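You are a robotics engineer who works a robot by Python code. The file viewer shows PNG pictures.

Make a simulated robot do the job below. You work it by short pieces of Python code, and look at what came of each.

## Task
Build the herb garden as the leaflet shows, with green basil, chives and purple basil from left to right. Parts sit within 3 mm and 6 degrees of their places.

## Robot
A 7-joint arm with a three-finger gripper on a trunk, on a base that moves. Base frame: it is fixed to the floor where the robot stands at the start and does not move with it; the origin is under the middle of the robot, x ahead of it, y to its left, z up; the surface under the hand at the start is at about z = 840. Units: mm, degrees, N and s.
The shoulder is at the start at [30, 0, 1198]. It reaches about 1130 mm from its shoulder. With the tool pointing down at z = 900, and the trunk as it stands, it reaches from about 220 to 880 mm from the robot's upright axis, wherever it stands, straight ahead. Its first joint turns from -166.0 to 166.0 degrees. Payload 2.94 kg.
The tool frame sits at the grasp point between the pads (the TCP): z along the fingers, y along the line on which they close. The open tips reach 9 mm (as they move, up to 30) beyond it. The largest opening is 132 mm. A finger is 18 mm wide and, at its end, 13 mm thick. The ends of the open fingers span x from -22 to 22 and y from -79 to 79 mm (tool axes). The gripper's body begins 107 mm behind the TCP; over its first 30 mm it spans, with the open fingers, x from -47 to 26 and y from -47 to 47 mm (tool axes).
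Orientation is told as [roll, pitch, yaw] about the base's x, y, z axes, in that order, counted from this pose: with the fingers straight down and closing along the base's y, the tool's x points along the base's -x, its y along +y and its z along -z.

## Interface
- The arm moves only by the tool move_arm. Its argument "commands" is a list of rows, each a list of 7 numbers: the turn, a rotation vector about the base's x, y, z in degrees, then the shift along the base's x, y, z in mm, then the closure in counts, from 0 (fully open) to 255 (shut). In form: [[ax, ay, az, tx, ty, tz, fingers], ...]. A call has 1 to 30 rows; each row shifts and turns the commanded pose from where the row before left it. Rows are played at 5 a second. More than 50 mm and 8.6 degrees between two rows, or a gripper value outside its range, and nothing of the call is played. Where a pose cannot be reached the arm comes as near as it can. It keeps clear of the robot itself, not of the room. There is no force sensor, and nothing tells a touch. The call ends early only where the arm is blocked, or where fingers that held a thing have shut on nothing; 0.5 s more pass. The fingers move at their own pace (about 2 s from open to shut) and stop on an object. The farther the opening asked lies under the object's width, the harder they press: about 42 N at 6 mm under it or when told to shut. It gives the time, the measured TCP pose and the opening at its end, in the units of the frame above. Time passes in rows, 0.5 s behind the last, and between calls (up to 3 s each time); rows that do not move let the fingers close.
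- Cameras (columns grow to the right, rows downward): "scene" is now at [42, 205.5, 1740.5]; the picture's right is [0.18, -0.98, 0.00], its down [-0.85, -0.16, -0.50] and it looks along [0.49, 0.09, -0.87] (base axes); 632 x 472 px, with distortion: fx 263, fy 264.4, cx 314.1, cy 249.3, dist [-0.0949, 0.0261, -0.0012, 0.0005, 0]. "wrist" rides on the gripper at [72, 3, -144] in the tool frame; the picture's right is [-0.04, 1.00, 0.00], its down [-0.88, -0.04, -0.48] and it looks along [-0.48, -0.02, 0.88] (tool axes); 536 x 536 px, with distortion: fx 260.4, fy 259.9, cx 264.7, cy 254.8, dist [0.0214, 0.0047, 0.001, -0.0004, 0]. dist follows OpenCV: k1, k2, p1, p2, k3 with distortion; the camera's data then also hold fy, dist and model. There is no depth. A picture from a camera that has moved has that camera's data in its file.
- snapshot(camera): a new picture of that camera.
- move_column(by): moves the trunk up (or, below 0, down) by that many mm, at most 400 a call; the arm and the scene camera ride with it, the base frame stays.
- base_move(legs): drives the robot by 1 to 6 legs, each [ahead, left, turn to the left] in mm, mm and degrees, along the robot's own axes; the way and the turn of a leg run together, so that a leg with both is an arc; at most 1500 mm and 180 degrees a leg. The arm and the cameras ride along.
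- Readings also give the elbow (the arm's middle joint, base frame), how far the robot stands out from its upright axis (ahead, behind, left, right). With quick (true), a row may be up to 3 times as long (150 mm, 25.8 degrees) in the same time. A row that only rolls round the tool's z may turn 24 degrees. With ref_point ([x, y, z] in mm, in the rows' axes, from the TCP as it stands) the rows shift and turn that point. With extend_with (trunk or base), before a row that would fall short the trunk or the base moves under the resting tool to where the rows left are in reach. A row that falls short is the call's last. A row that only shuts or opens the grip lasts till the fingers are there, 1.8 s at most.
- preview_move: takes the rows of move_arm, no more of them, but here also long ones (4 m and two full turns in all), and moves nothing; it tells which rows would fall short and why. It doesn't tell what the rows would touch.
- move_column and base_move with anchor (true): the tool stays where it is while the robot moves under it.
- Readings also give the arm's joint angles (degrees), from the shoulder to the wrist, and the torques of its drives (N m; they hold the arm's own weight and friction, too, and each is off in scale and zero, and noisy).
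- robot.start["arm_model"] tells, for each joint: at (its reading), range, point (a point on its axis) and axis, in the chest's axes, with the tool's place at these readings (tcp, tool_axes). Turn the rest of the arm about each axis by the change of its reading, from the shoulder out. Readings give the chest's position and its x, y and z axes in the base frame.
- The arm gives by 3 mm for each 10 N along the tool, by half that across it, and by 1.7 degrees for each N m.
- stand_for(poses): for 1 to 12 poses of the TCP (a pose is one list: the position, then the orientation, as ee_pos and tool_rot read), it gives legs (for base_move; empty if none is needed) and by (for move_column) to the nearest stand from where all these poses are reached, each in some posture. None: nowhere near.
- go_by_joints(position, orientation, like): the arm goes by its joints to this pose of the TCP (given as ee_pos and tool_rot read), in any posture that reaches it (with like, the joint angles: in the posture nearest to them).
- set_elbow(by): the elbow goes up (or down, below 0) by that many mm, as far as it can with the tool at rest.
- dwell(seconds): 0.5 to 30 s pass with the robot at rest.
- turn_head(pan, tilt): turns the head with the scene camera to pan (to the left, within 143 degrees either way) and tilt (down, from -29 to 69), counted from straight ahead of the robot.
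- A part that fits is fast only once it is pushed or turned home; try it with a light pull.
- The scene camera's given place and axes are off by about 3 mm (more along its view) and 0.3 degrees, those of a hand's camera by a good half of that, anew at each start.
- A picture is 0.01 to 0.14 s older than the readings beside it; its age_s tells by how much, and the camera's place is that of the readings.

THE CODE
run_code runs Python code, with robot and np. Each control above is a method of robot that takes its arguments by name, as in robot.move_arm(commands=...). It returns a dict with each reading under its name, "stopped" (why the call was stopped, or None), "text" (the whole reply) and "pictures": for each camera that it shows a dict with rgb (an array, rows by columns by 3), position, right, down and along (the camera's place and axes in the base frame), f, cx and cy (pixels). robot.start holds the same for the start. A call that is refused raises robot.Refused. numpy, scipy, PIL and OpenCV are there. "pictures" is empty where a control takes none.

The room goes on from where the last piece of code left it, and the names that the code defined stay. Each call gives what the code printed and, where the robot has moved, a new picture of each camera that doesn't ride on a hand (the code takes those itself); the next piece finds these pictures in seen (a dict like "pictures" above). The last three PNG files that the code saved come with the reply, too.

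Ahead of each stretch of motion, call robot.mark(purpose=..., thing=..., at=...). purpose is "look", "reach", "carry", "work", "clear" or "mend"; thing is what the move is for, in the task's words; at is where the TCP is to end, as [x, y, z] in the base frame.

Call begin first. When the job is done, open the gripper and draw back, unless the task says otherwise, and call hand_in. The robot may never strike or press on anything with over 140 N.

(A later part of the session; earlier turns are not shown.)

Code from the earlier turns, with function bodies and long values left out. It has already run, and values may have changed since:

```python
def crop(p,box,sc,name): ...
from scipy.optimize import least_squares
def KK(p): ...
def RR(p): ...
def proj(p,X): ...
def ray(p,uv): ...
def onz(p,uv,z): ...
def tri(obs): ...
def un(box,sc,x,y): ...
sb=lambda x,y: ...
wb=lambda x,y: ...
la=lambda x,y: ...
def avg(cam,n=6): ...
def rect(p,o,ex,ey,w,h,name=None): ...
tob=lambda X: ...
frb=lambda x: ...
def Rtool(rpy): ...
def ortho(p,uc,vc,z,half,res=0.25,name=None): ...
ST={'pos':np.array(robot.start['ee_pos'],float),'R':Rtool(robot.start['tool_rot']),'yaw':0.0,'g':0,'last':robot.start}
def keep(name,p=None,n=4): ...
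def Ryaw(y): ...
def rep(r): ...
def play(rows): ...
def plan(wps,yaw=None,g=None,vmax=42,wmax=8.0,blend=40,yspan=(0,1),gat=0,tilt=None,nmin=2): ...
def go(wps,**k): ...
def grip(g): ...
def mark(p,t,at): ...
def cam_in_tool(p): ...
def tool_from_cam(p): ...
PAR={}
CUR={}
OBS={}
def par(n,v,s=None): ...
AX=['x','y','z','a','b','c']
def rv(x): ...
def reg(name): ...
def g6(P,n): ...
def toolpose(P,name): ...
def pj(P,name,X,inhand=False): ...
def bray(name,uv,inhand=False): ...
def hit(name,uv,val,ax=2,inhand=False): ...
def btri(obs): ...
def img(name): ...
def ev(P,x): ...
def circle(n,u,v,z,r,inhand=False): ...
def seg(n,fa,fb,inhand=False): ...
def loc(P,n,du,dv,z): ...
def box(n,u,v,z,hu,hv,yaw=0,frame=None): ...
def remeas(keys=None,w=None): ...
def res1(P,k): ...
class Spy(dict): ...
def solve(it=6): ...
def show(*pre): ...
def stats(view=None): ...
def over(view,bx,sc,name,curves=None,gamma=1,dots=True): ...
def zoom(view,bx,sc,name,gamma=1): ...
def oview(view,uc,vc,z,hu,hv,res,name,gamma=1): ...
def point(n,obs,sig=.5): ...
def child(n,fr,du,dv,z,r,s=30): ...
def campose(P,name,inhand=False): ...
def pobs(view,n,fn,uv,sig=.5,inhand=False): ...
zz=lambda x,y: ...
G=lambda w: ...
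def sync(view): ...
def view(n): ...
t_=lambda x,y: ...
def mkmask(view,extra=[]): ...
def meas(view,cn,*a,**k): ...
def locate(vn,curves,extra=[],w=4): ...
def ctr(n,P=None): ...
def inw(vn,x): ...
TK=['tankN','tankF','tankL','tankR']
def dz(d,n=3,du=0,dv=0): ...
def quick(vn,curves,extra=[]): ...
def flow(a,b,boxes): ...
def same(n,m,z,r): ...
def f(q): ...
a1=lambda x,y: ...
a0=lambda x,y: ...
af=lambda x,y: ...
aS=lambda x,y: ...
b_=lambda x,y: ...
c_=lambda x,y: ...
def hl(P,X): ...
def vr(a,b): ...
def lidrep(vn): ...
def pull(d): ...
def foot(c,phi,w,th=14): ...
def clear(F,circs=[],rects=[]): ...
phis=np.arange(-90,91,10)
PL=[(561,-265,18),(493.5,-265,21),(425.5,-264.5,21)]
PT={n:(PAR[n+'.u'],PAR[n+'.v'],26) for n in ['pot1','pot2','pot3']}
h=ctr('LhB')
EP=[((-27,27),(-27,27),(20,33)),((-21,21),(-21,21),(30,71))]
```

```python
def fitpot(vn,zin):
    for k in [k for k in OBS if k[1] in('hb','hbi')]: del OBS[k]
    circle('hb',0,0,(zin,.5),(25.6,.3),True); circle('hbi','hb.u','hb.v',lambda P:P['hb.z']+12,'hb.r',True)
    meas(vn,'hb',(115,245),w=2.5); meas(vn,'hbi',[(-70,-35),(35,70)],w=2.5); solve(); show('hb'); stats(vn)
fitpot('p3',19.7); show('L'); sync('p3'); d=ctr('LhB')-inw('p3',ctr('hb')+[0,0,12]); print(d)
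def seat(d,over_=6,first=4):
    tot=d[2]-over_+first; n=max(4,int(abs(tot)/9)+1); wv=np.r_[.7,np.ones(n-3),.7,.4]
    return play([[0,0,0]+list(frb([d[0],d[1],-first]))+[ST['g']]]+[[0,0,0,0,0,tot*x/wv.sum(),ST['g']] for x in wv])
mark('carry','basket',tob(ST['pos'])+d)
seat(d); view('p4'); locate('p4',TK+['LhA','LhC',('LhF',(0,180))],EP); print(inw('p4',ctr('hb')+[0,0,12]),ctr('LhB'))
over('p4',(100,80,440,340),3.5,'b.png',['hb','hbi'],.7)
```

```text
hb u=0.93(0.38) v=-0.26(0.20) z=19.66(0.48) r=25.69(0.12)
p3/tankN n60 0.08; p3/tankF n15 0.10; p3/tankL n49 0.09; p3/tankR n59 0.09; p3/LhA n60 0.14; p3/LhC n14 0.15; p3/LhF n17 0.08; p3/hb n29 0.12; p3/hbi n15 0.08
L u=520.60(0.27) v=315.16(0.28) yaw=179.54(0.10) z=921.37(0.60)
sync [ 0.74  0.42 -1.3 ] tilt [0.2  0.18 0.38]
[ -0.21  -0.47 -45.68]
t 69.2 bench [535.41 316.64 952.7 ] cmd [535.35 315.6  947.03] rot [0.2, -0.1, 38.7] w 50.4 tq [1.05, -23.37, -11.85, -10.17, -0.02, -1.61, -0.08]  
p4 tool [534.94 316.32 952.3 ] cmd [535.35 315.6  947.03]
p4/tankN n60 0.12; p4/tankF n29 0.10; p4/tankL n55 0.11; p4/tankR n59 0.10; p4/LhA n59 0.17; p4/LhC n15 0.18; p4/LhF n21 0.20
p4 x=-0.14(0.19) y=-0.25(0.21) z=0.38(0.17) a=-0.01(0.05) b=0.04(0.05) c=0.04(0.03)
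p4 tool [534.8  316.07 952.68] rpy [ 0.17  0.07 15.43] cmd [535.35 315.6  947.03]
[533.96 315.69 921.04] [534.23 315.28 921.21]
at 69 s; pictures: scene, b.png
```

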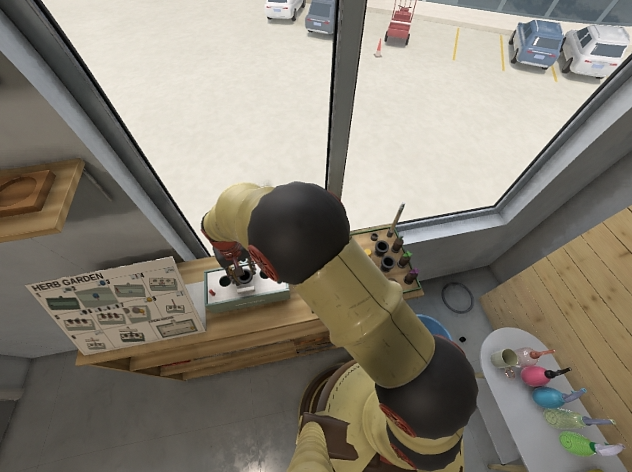

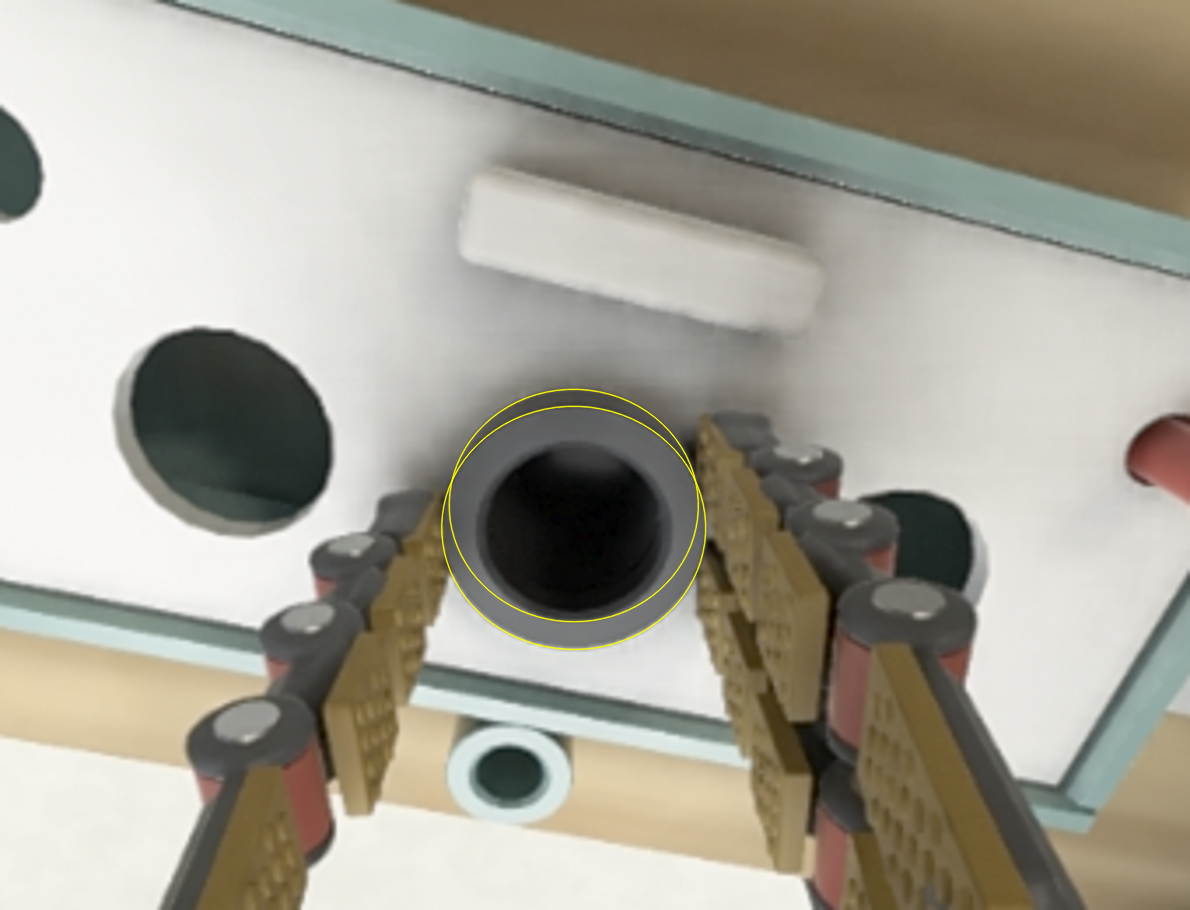

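```python
mark('work','basket',[535,315.7,953.5])
pull(953.9-tob(ST['pos'])[2]); view('p5'); locate('p5',TK,EP)
print(flow('p4','p5',[(125,165,205,240),(225,190,305,270),(245,284,285,320)]))
```

```text
t 71.1 bench [535.58 314.5  955.7 ] cmd [535.35 315.6  953.9 ] rot [0.2, 0.0, 38.7] w 50.4 tq [1.53, -32.41, -14.65, -12.4, -0.03, 0.05, -0.03]  
p5 tool [535.5  314.79 955.2 ] cmd [535.35 315.6  953.9 ]
p5/tankN n60 0.09; p5/tankF n30 0.01; p5/tankL n55 0.09; p5/tankR n60 0.10
p5 x=-0.41(0.18) y=0.38(0.21) z=-0.51(0.17) a=-0.01(0.05) b=0.02(0.05) c=-0.01(0.03)
p5 tool [535.09 315.17 954.69] rpy [ 0.21  0.13 15.37] cmd [535.35 315.6  953.9 ]
[[ 2.35 -0.62  1.  ]
 [ 0.1  -0.42  1.  ]
 [ 1.15 -1.37  1.  ]]
at 71 s; pictures: scene
```

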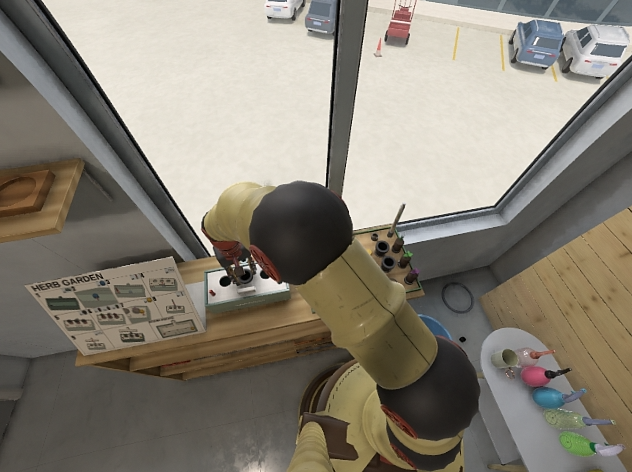

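```python
def relz(vn,ref,curves,extra):
    # hand pose from fixed edges only, without refitting the scene
    mkmask(vn,extra); ks=[]
    for w_ in (3.5,1.5):
        for c in curves:
            c,rg=c if isinstance(c,tuple) else (c,(.06,.94) if CUR[c][1]==(0,1) else None); meas(vn,c,rg,w=w_)
        ks=[k for k in OBS if k[0]==vn]; ns=[vn+'.'+a for a in AX]
        def f(x):
            PAR.update(zip(ns,x)); return np.concatenate([res1(PAR,k)/OBS[k]['sig'] for k in ks]+[x/np.array([.55]*3+[.06]*3)])
        f(least_squares(f,g6(PAR,vn),loss='soft_l1').x)
    for k in ks: del OBS[k]
    t=toolpose(PAR,vn)[0]; print('  ',vn,t,'rise %.2f'%(t[2]-toolpose(PAR,ref)[0][2])); return t[2]-toolpose(PAR,ref)[0][2]
def tug(ref,curves,extra,tq0,first=.2,step=.5,nmax=4):
    z0=toolpose(PAR,ref)[0][2]
    for i in range(nmax):
        pull(z0+first-tob(ST['pos'])[2]) if i==0 else dz(step,1)
        vn=ref+'_%d'%i; view(vn); r=relz(vn,ref,curves,extra); dt=tq0-ST['last']['joint torques'][1]; print('   extra torque %.1f'%dt)
        if r>.6: return 'loose'
        if dt>1.5: return 'held'
    return 'unclear'
for k in [k for k in OBS if k[0]=='p5']: del OBS[k]
mark('mend','basket',[535,315.7,952.7])
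play([[0,0,0,0,0,z,ST['g']] for z in (7,7,0,-7,-7,-5,-4)]); view('p6'); relz('p6','p4',TK,EP)
mark('work','basket',[535,315.7,953.3])
print(tug('p6',TK,EP,-32.4))
```

```text
t 72.7 bench [534.5  316.05 953.2 ] cmd [535.35 315.6  944.9 ] rot [0.2, -0.1, 38.7] w 50.4 tq [0.32, -21.3, -11.13, -8.32, 0.06, -1.36, -0.03]  
p6 tool [534.57 315.77 952.63] cmd [535.35 315.6  944.9 ]
   p6 [535.39 315.38 952.37] rise -0.36
t 74.0 bench [534.9  316.97 952.7 ] cmd [535.35 315.6  952.57] rot [0.2, 0.0, 38.7] w 50.4 tq [0.92, -33.79, -15.15, -12.43, 0.05, 0.17, -0.04]  
p6_0 tool [534.63 317.11 952.89] cmd [535.35 315.6  952.57]
   p6_0 [534.57 316.75 953.13] rise 0.76
   extra torque 1.4
loose
at 74 s; pictures: scene
```

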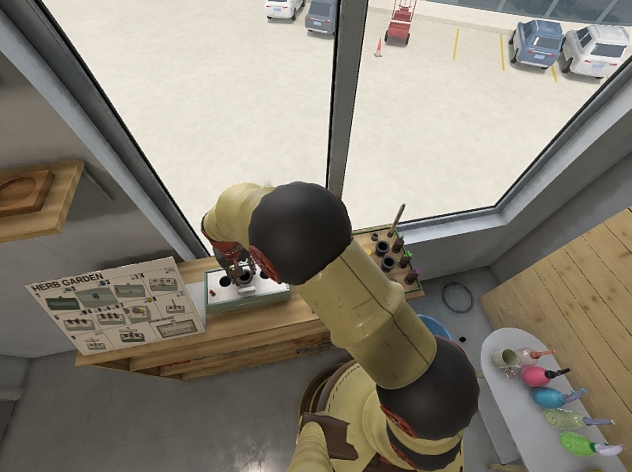

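```python
def release(w,d=(0,0,0)):
    w0=ST['last']['width']
    if np.any(d): play([[0,0,0]+list(frb(d))+[ST['g']],[0,0,0,0,0,0,G(w)]])
    else: grip(G(w))
    assert ST['last']['width']>w0+2.5
mark('clear','basket',[535,315.3,1000])
release(62,(0,-.4,-1.3))
mark('reach','basket',[493.4,-196.8,918])
go([[535.3,315.2,995],[493.4,-196.8,985],[493.4,-196.8,918]],blend=[25,25],yaw=63.3,yspan=(.1,.85))
view('p7'); over('p7',(0,0,536,400),2.3,'a.png',['pot2','pot1','cap'])
```

```text
t 74.8 bench [534.43 315.87 950.7 ] cmd [535.35 315.2  951.27] rot [0.2, 0.1, 38.7] w 62.3 tq [1.16, -33.71, -14.89, -12.15, -0.09, 0.0, -0.09]  
t 78.6 bench [ 492.16 -194.86  919.1 ] cmd [ 493.4 -196.8  918. ] rot [0.2, 0.1, 63.3] w 62.3 tq [0.75, -27.05, -13.1, -9.97, -0.1, -0.13, 0.03]  
p7 tool [ 491.95 -195.7   919.04] cmd [ 493.4 -196.8  918. ]
at 79 s; pictures: scene, a.png
```

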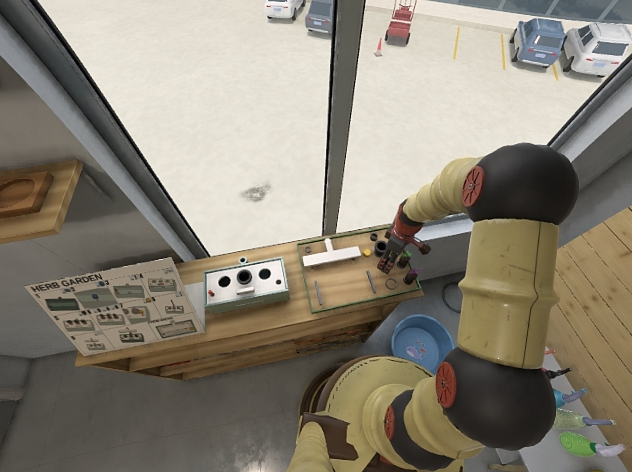

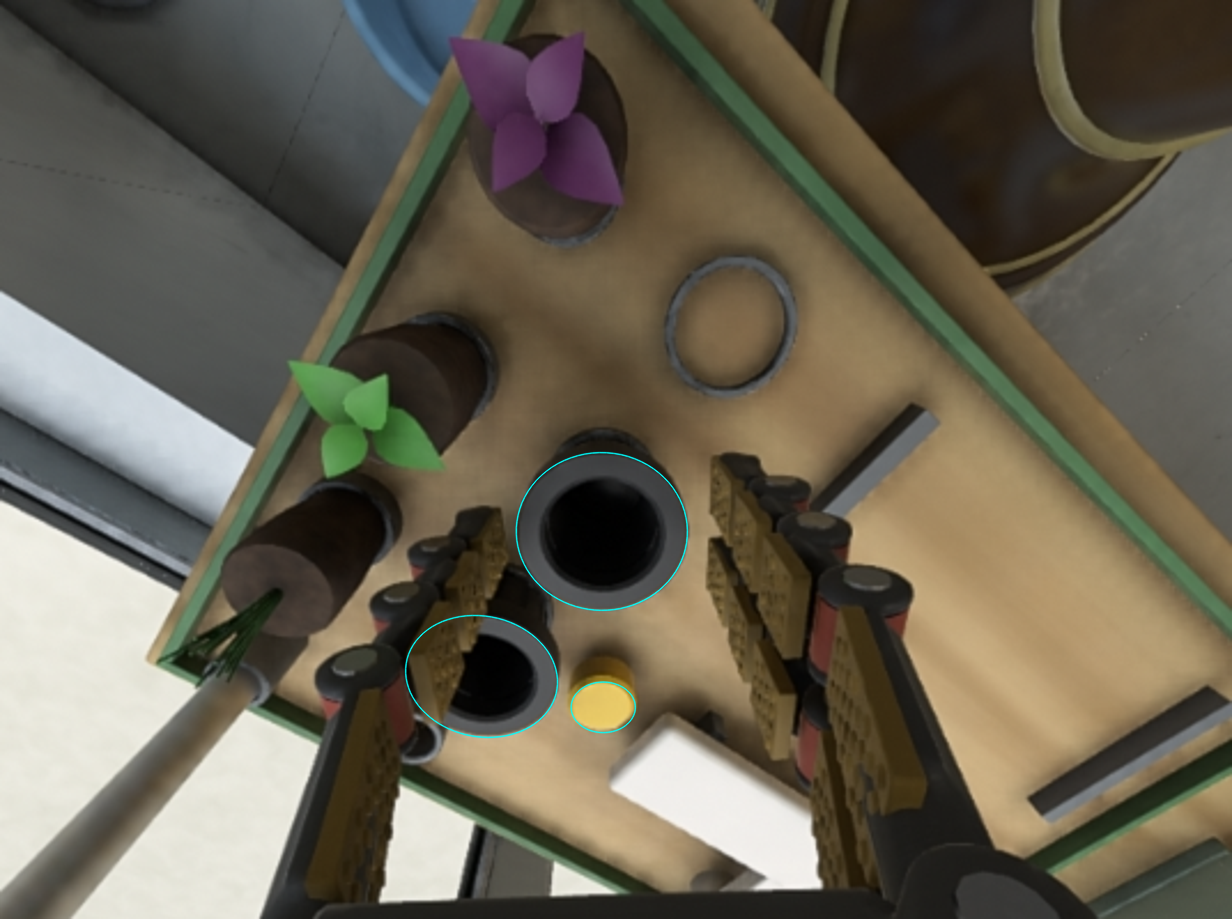

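```python
def close(w,d=(0,0,0)): return play([[0,0,0]+list(frb(d))+[G(w)],[0,0,0,0,0,0,G(w)]]+[[0,0,0,0,0,0,G(w)]]*2)
close(44,(1.2,-1.2,-.8)); view('p8'); assert 48<ST['last']['width']<53
zin=toolpose(PAR,'p8')[0][2]-PAR['pot1.z']
h=ctr('LhC'); mark('carry','basket',[h[0],h[1],954.5])
go([[494.6,-198,1020],[h[0]+.7,h[1]+.5,1020],[h[0]+.7,h[1]+.5,1000]],blend=[50,10])
view('p9'); locate('p9',TK+['LhA',('LhF',(0,180))],EP); fitpot('p9',zin)
d=ctr('LhC')-inw('p9',ctr('hb')+[0,0,12]); print(d)
over('p9',(0,0,536,400),2.3,'a.png',TK+['hb','hbi','LhC','LhA'])
```

```text
t 79.5 bench [ 494.35 -196.35  917.7 ] cmd [ 494.6 -198.   917.2] rot [0.2, 0.2, 63.3] w 50.6 tq [1.4, -27.43, -13.32, -10.08, -0.15, 0.08, -0.09]  
p8 tool [ 494.37 -197.67  918.19] cmd [ 494.6 -198.   917.2]
t 83.7 bench [ 534.5   386.07 1000.7 ] cmd [ 535.68  385.46 1000.  ] rot [0.2, 0.0, 63.3] w 50.6 tq [0.24, -34.14, -15.11, -13.74, -0.24, -0.08, 0.01]  
p9 tool [ 534.98  386.04 1001.18] cmd [ 535.68  385.46 1000.  ]
p9/tankN n36 0.02; p9/tankF n43 0.10; p9/tankL n18 0.23; p9/LhA n59 0.19
p9 x=-0.22(0.24) y=0.11(0.26) z=0.92(0.22) a=0.02(0.05) b=0.03(0.06) c=-0.03(0.04)
p9 tool [ 534.76  386.15 1002.1 ] rpy [ 0.22  0.06 40.02] cmd [ 535.68  385.46 1000.  ]
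hb u=-1.09(0.38) v=-0.24(0.19) z=21.61(0.48) r=25.79(0.12)
p9/tankN n36 0.02; p9/tankF n43 0.10; p9/tankL n18 0.23; p9/LhA n59 0.19; p9/hb n29 0.08; p9/hbi n16 0.08
[ -0.67  -1.72 -47.44]
at 84 s; pictures: scene, a.png
```

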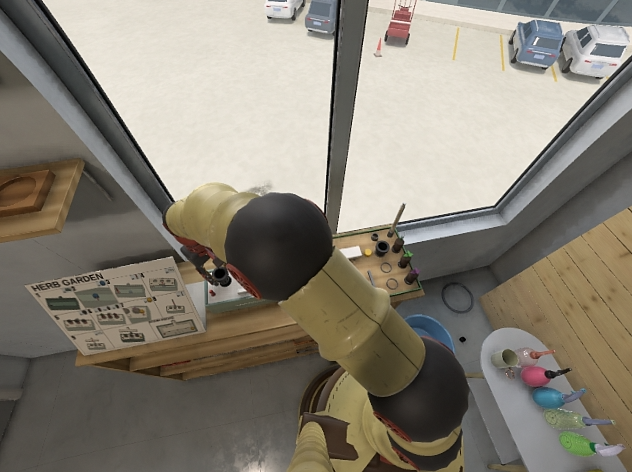

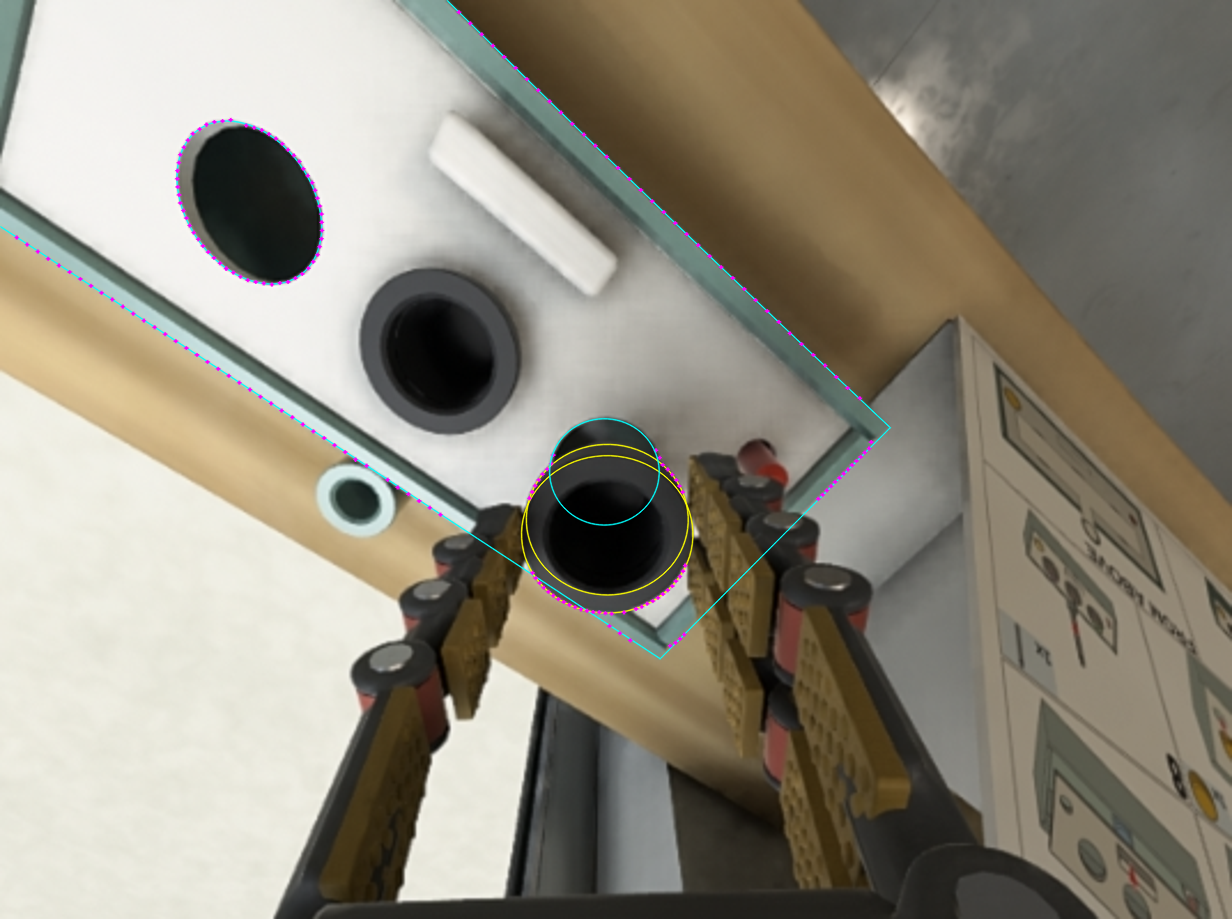

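```python
sync('p9'); seat(d,4); view('p10'); relz('p10','p9',TK+['LhA'],EP); print(inw('p10',ctr('hb')+[0,0,12]),ctr('LhC'))
over('p10',(100,80,440,340),3.2,'b.png',['hb','hbi'],.7)
```

```text
sync [-0.92  0.69  2.1 ] tilt [0.13 0.19 0.02]
t 85.4 bench [535.34 386.25 954.4 ] cmd [534.09 384.43 950.67] rot [-0.2, -0.1, 63.3] w 50.6 tq [1.13, -27.42, -12.14, -10.44, 0.03, -0.74, -0.12]  
p10 tool [535.33 385.44 954.05] cmd [534.09 384.43 950.67]
   p10 [534.99 385.14 954.51] rise -47.59
[535.96 385.6  920.9 ] [534.97 385.02 921.06]
at 85 s; pictures: scene, b.png
```

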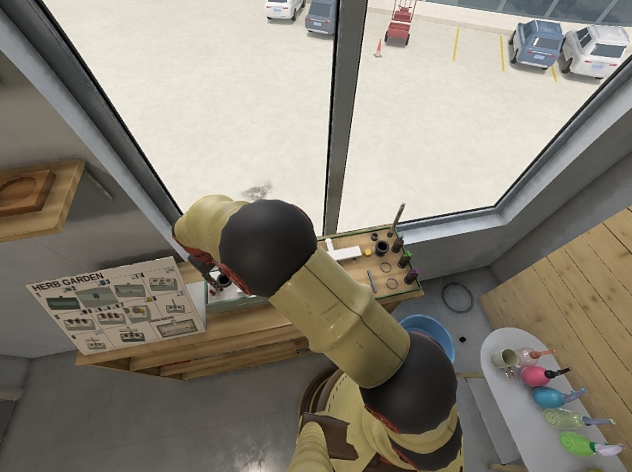

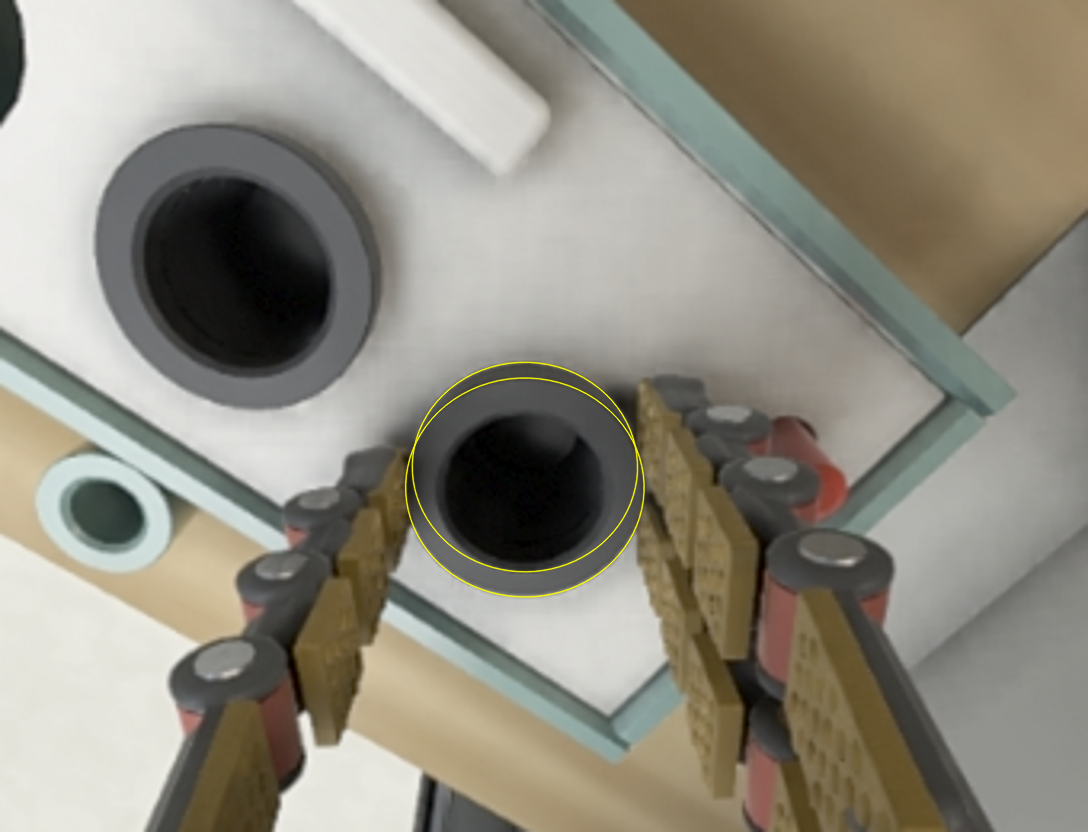

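```python
mark('clear','basket',[534.5,384.6,995])
release(57,(0,0,3))
mark('reach','basket',[561,-197.2,918])
go([[534.1,384.4,1005],[561,-197.4,985],[561,-197.4,919]],blend=[22,25],yaw=73.3,yspan=(.1,.85),g=G(62),gat=.2)
view('p11'); relz('p11','p9',[('pot1',None),('lampF',[(.04,.4),(.6,.96)]),('phb',(90,200))],[])
over('p11',(0,0,536,400),2.3,'a.png',['pot1','cap','chv','grn','pur']); print(ctr('pot1'))
```

```text
t 86.6 bench [535.7  385.33 951.4 ] cmd [534.09 384.43 953.67] rot [0.0, -0.1, 63.4] w 56.2 tq [1.4, -35.1, -15.51, -13.21, 0.0, 0.17, -0.06]  
t 91.5 bench [ 561.91 -197.25  917.6 ] cmd [ 561.  -197.4  919. ] rot [0.1, 0.1, 73.2] w 62.2 tq [1.6, -30.22, -14.96, -11.67, -0.16, 0.15, -0.1]  
p11 tool [ 562.37 -197.88  918.52] cmd [ 561.  -197.4  919. ]
   p11 [ 562.21 -197.74  918.66] rise -83.44
[ 560.97 -197.25  896.46]
at 91 s; pictures: scene, a.png
```

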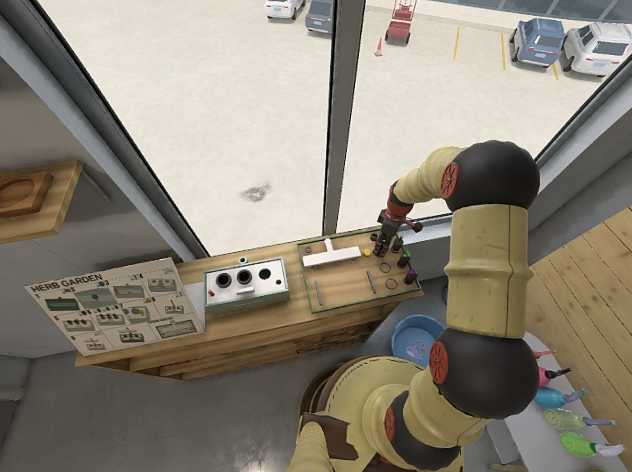

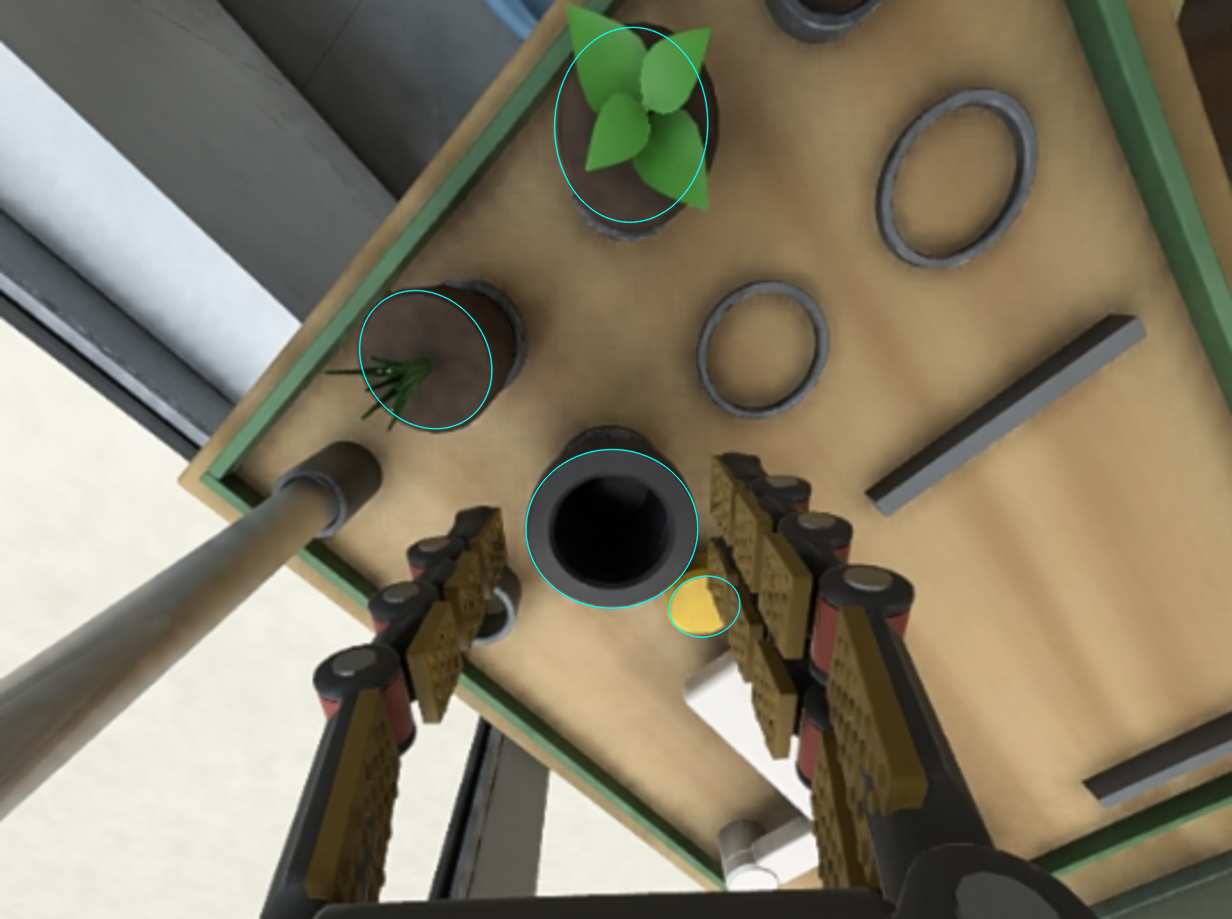

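```python
ph=np.arange(42,62,2); cl=np.array([clear(foot((14,-70),p_,56),[(14,0,26)],[(-38.5,0,7,29),(80,0,21,140)]) for p_ in ph]); print(ph,cl); phi=float(ph[cl.argmax()])
close(44,(-1,.4,0)); view('p12'); assert 48<ST['last']['width']<53
zin=toolpose(PAR,'p11')[0][2]-PAR['pot1.z']
h=ctr('LhA'); mark('carry','basket',[h[0],h[1],955])
go([[560,-197,1020],[h[0],h[1],1020],[h[0],h[1],1000]],blend=[50,10],yaw=23.3+phi)
view('p13'); locate('p13',TK+[('LhF',None)],EP); fitpot('p13',zin)
d=ctr('LhA')-inw('p13',ctr('hb')+[0,0,12]); print(d)
over('p13',(0,0,536,400),2.3,'a.png',TK+['hb','hbi','LhF','LhA'])
```

```text
[42 44 46 48 50 52 54 56 58 60] [0.78 1.91 3.12 4.41 5.76 6.36 5.73 5.15 4.61 4.13]
t 92.3 bench [ 560.7  -197.27  918.9 ] cmd [ 560. -197.  919.] rot [0.1, 0.1, 73.2] w 50.7 tq [1.76, -30.18, -14.16, -10.58, -0.19, 0.32, -0.02]  
p12 tool [ 560.61 -197.33  918.41] cmd [ 560. -197.  919.]
t 95.9 bench [534.52 245.06 997.8 ] cmd [ 533.78  245.17 1000.  ] rot [0.3, -0.1, 75.2] w 50.7 tq [0.23, -29.59, -14.79, -12.93, -0.02, 0.07, 0.02]  
p13 tool [534.61 245.49 997.69] cmd [ 533.78  245.17 1000.  ]
p13/tankN n59 0.09; p13/tankF n29 0.12; p13/tankL n5 0.13; p13/tankR n60 0.10; p13/LhF n32 0.11
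p13 x=0.14(0.22) y=0.01(0.23) z=0.70(0.24) a=-0.01(0.05) b=-0.00(0.06) c=-0.00(0.04)
p13 tool [534.76 245.5  998.39] rpy [ 0.34 -0.   51.89] cmd [ 533.78  245.17 1000.  ]
hb u=0.29(0.36) v=-0.32(0.19) z=22.09(0.48) r=25.85(0.12)
p13/tankN n59 0.09; p13/tankF n29 0.12; p13/tankL n5 0.13; p13/tankR n60 0.09; p13/LhF n32 0.11; p13/hb n28 0.10; p13/hbi n15 0.06
[ -0.94  -0.01 -43.28]
at 96 s; pictures: scene, a.png
```

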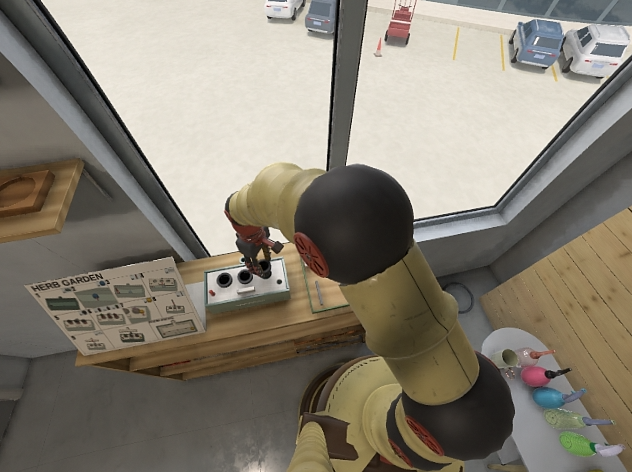

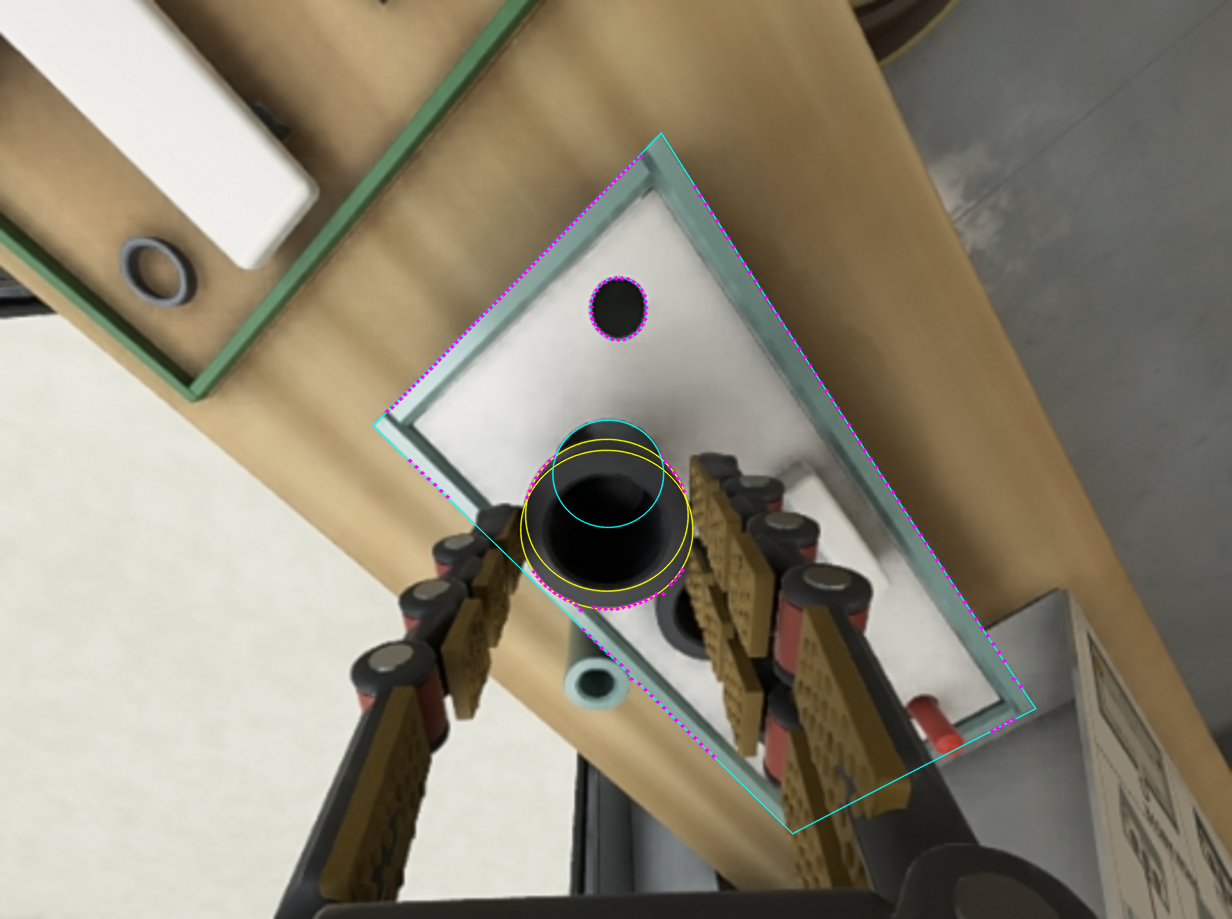

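```python
sync('p13'); seat(d,4); view('p14'); relz('p14','p13',TK+['LhF'],EP); print(inw('p14',ctr('hb')+[0,0,12]),ctr('LhA'))
over('p14',(100,80,440,340),3,'c.png',['hb','hbi'],.7)
def away(vn,n,half=80):
    c=campose(PAR,vn)[1]; dd=ctr(n)-c; a=np.degrees(np.arctan2(dd[1],dd[0])); return (a-half,a+half)
for n in ['chv','grn','pur']: circle(n,n+'.u',n+'.v','chv.z','chv.r')
PAR.update({'grn.v':-264.3,'pur.v':-263.8,'grn.u':493,'pur.u':425,'chv.r':16.5})
mkmask('p7'); 
for c,rg in [('pot2',None),('lampF',[(.6,.96)]),('tabN',vr(-280,0))]: meas('p7',c,rg)
for c,rg in [('pot1',None),('phb',(90,200))]: meas('p11',c,rg)
for v_,ns in [('v1',['chv','grn']),('f1',['chv']),('p1',['chv','grn','pur']),('p7',['chv','grn','pur']),('p11',['chv','grn']),('v0',['grn','pur'])]:
    for n in ns: meas(v_,n,(0,360) if (v_,n) in [('p7','pur'),('p11','grn')] else away(v_,n,95),w=2.5)
solve(); remeas([k for k in OBS if k[1] in('chv','grn','pur')],w=1.3); solve(); show('chv','grn','pur')
over('p7',(60,0,320,320),3.5,'a.png'); over('p11',(120,0,340,210),5,'b.png')
for a_,b_ in [((289,360),(568,5)),((444,469),(708,210)),((387,374),(710,28)),((328,477),(587,170))]: print(btri([('p7',t_(*a_)),('p11',t_(*b_))])[0]-ctr('grn'))
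```

```text
sync [ 0.97  0.33 -1.61] tilt [ 0.22  0.27 -0.11]
t 97.2 bench [534.91 247.72 953.9 ] cmd [533.82 245.49 951.11] rot [0.2, -0.1, 75.2] w 50.7 tq [0.25, -24.68, -11.26, -8.6, 0.29, 0.0, -0.12]  
p14 tool [535.   246.51 953.82] cmd [533.82 245.49 951.11]
   p14 [534.66 246.74 953.91] rise -44.48
[534.64 246.38 919.82] [533.73 245.2  921.02]
chv u=560.93(0.29) v=-264.35(0.29) z=906.63(0.59) r=16.81(0.04)
grn u=492.88(0.29) v=-263.69(0.29) z=906.00(-1.00) r=16.00(-1.00)
pur u=424.76(0.31) v=-263.07(0.30) z=906.00(-1.00) r=16.00(-1.00)
[ -0.39 -19.86  15.74]
[ 0.05 19.53 16.91]
[-14.04   0.03  25.46]
[13.66  0.01 25.87]
at 97 s; pictures: scene, c.png, a.png, b.png
```

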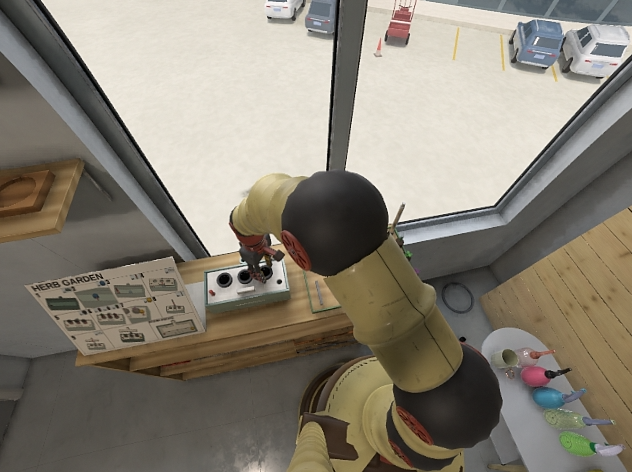

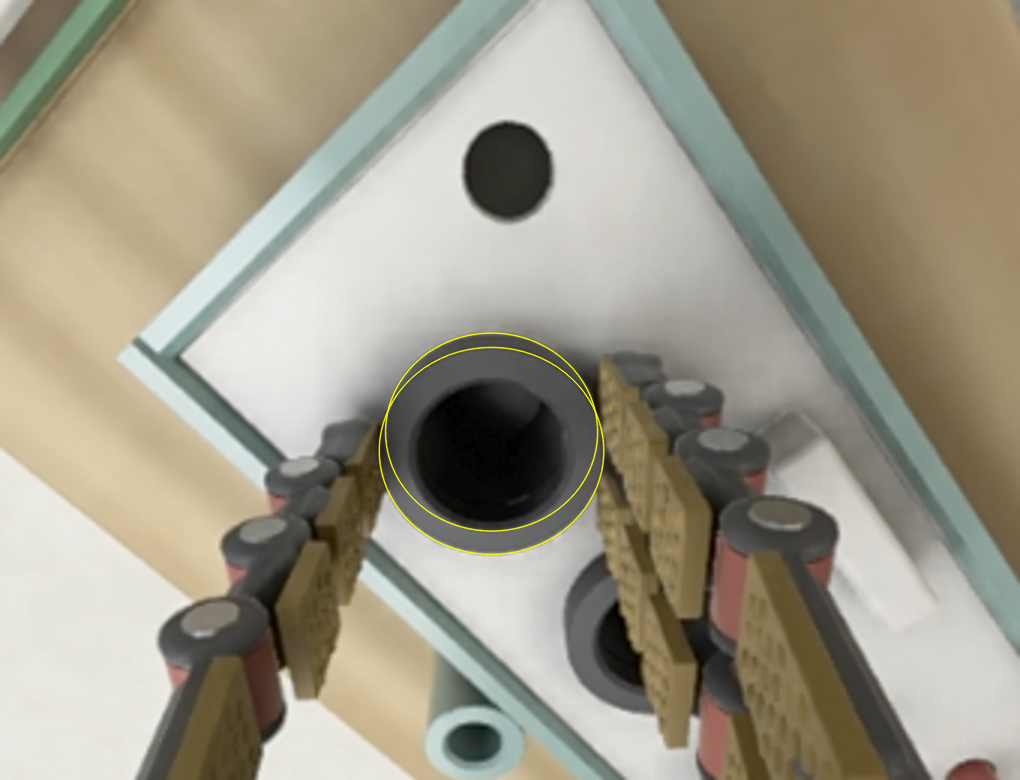

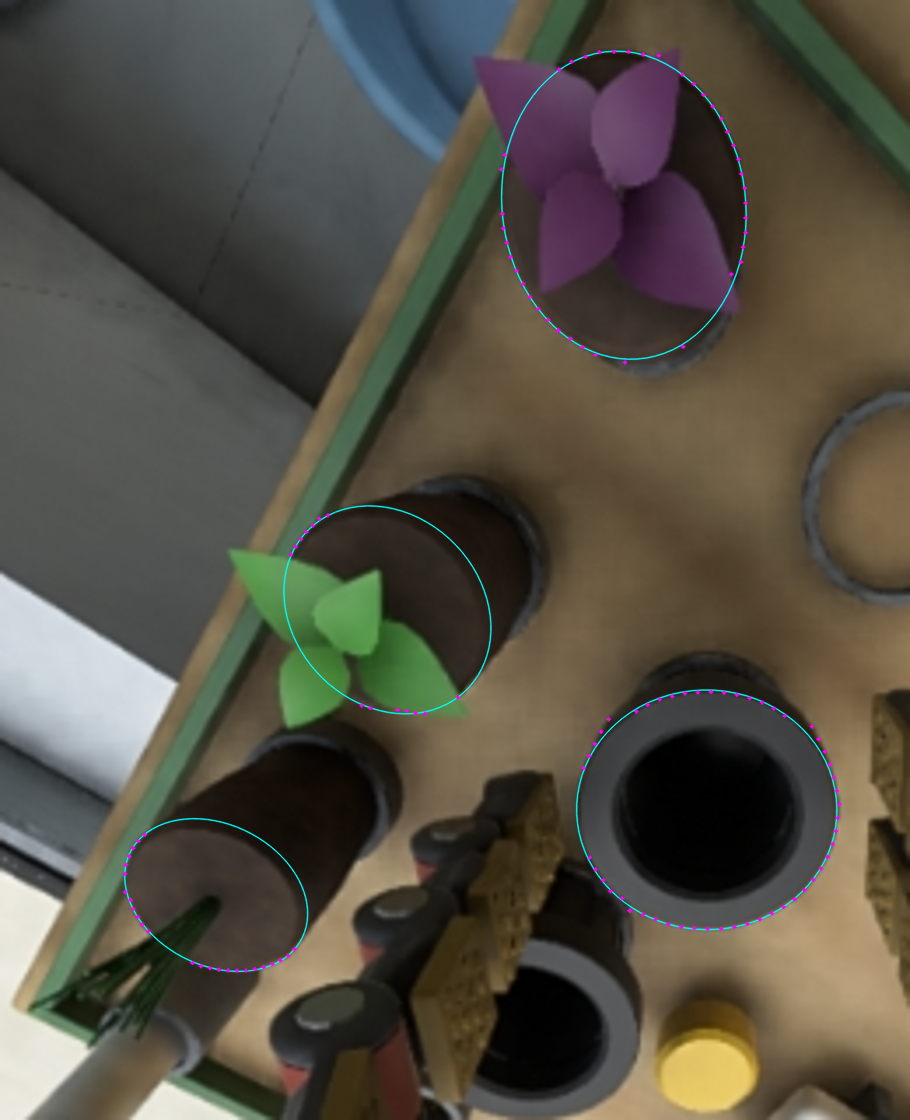

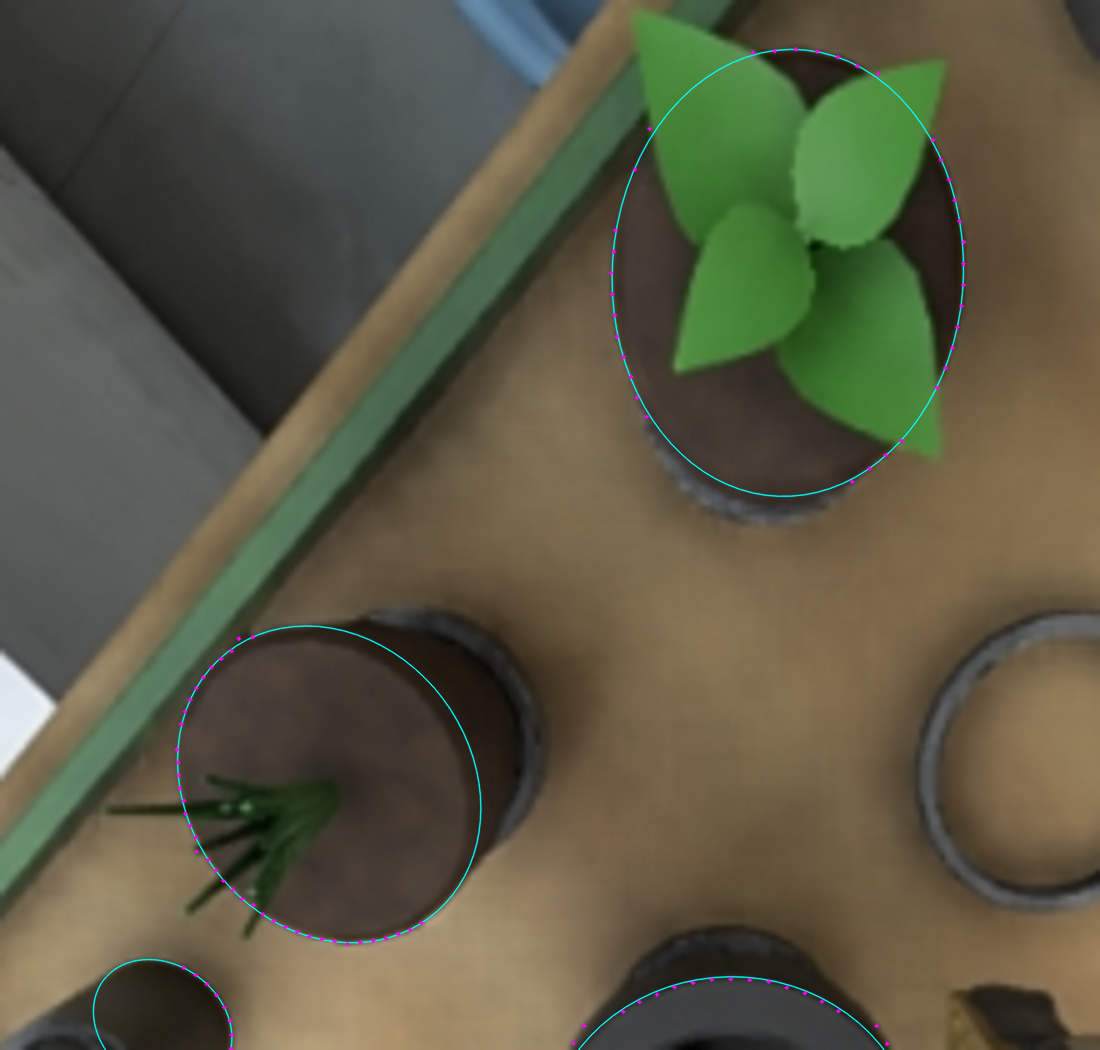

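```python
mark('clear','basket',[534,245.5,995])
release(57,(-.3,-.5,3.5))
g_=ctr('grn'); mark('reach','green basil',[g_[0],g_[1],927.5])
go([[533.5,245,1010],[g_[0],g_[1],1005],[g_[0],g_[1],928]],blend=[25,30],yaw=65.3,yspan=(.1,.85),g=G(48),gat=.25)
view('g1'); relz('g1','p13',[('grn',None),('pur',(100,300)),('lampF',[(.04,.4),(.6,.96)]),('tabN',vr(-280,0))],[])
over('g1',(0,0,536,400),2.3,'a.png',['cap','chv','grn','pur']); print(g_)
```

```text
t 98.8 bench [533.14 248.16 954.3 ] cmd [533.52 244.99 954.61] rot [0.3, 0.0, 75.2] w 56.9 tq [0.66, -30.63, -14.26, -12.59, -0.23, 0.18, -0.04]  
t 103.4 bench [ 491.21 -262.29  927.3 ] cmd [ 492.88 -263.69  928.  ] rot [0.0, -0.3, 65.7] w 47.8 tq [0.61, -27.53, -13.27, -11.06, -0.17, -0.01, -0.08]  
g1 tool [ 492.35 -262.43  927.25] cmd [ 492.88 -263.69  928.  ]
   g1 [ 491.8  -262.15  928.28] rise -70.06
[ 492.88 -263.69  906.63]
at 103 s; pictures: scene, a.png
```

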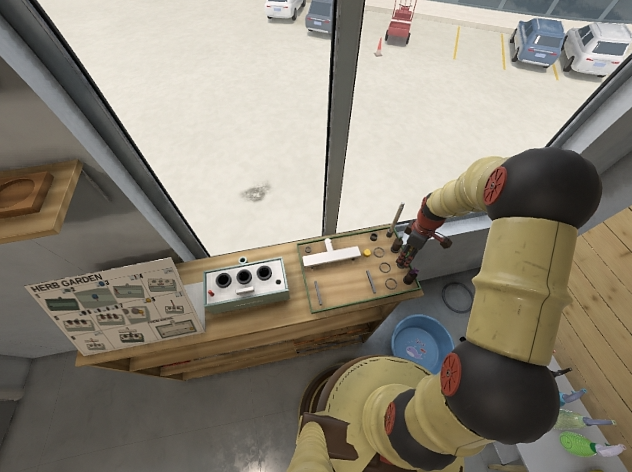

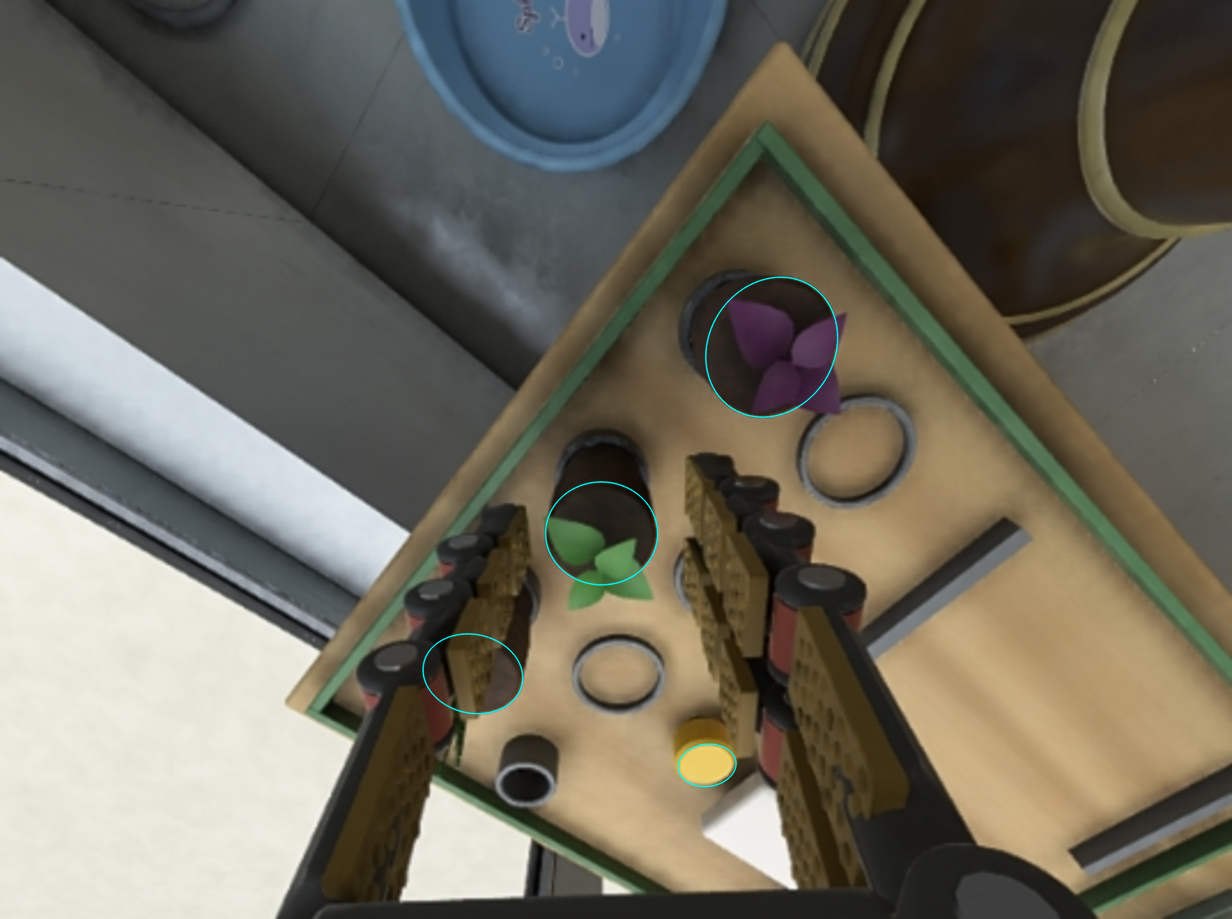

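```python
close(28,(1,-1.3,-1)); view('g2'); assert 30<ST['last']['width']<36
relz('g2','g1',[('pur',(100,300)),('tabN',vr(-280,0))],[])
zin=toolpose(PAR,'g2')[0][2]-PAR['chv.z']
for n,hn in [('bL','LhC'),('bM','LhB'),('bR','LhA')]:
    h=ctr(hn); circle(n,h[0],h[1],(933,1.5),'pot1.r')
h=ctr('LhC'); mark('carry','green basil',[h[0],h[1],966])
p0=tob(ST['pos'])
go([[p0[0],p0[1],1045],[h[0],h[1],1045],[h[0],h[1],1028]],blend=[55,8])
view('g3'); EG=[((-20,20),(-18,18),(-10,22)),((-17,17),(-17,17),(20,81))]
locate('g3',TK+[('bM',away('g3','bM',90)),('bR',away('g3','bR',90))],EG); show('bM','bR'); print(ctr('LhB'),ctr('LhA'),zin)
circle('hg',0,0,(zin,.5),'chv.r',True); circle('hgb',0,0,(zin+58,1),(13.5,1),True)
over('g3',(0,0,536,400),2.3,'a.png'); over('g3',(210,150,320,280),8,'b.png',['hg','hgb','bL'],.5)
```

```text
t 104.3 bench [ 493.58 -262.87  927.  ] cmd [ 493.88 -264.99  927.  ] rot [0.0, -0.2, 65.7] w 32.8 tq [0.63, -28.67, -14.05, -10.69, -0.1, 0.12, -0.07]  
g2 tool [ 494.06 -262.93  927.16] cmd [ 493.88 -264.99  927.  ]
   g2 [ 493.12 -263.28  927.18] rise -1.10
t 108.9 bench [ 536.44  385.77 1028.5 ] cmd [ 534.92  384.97 1028.  ] rot [0.1, -0.2, 65.7] w 32.8 tq [0.47, -32.32, -15.4, -14.17, -0.15, -0.08, -0.17]  
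g3 tool [ 536.52  385.41 1028.27] cmd [ 534.92  384.97 1028.  ]
g3/tankN n38 0.00; g3/tankF n43 0.10; g3/tankL n19 0.12; g3/tankR n23 0.12; g3/bM n39 0.02; g3/bR n49 0.01
g3 x=-0.19(0.23) y=0.56(0.26) z=0.32(0.20) a=0.01(0.06) b=0.02(0.06) c=-0.02(0.04)
g3 tool [ 536.33  385.97 1028.59] rpy [ 0.12 -0.15 42.37] cmd [ 534.92  384.97 1028.  ]
bM u=533.77(0.43) v=315.18(0.29) z=932.97(1.08)
bR u=533.76(0.34) v=246.28(0.56) z=933.31(1.03)
[534.23 315.32 920.96] [533.79 245.19 920.96] 20.55145414583683
at 109 s; pictures: scene, a.png, b.png
```

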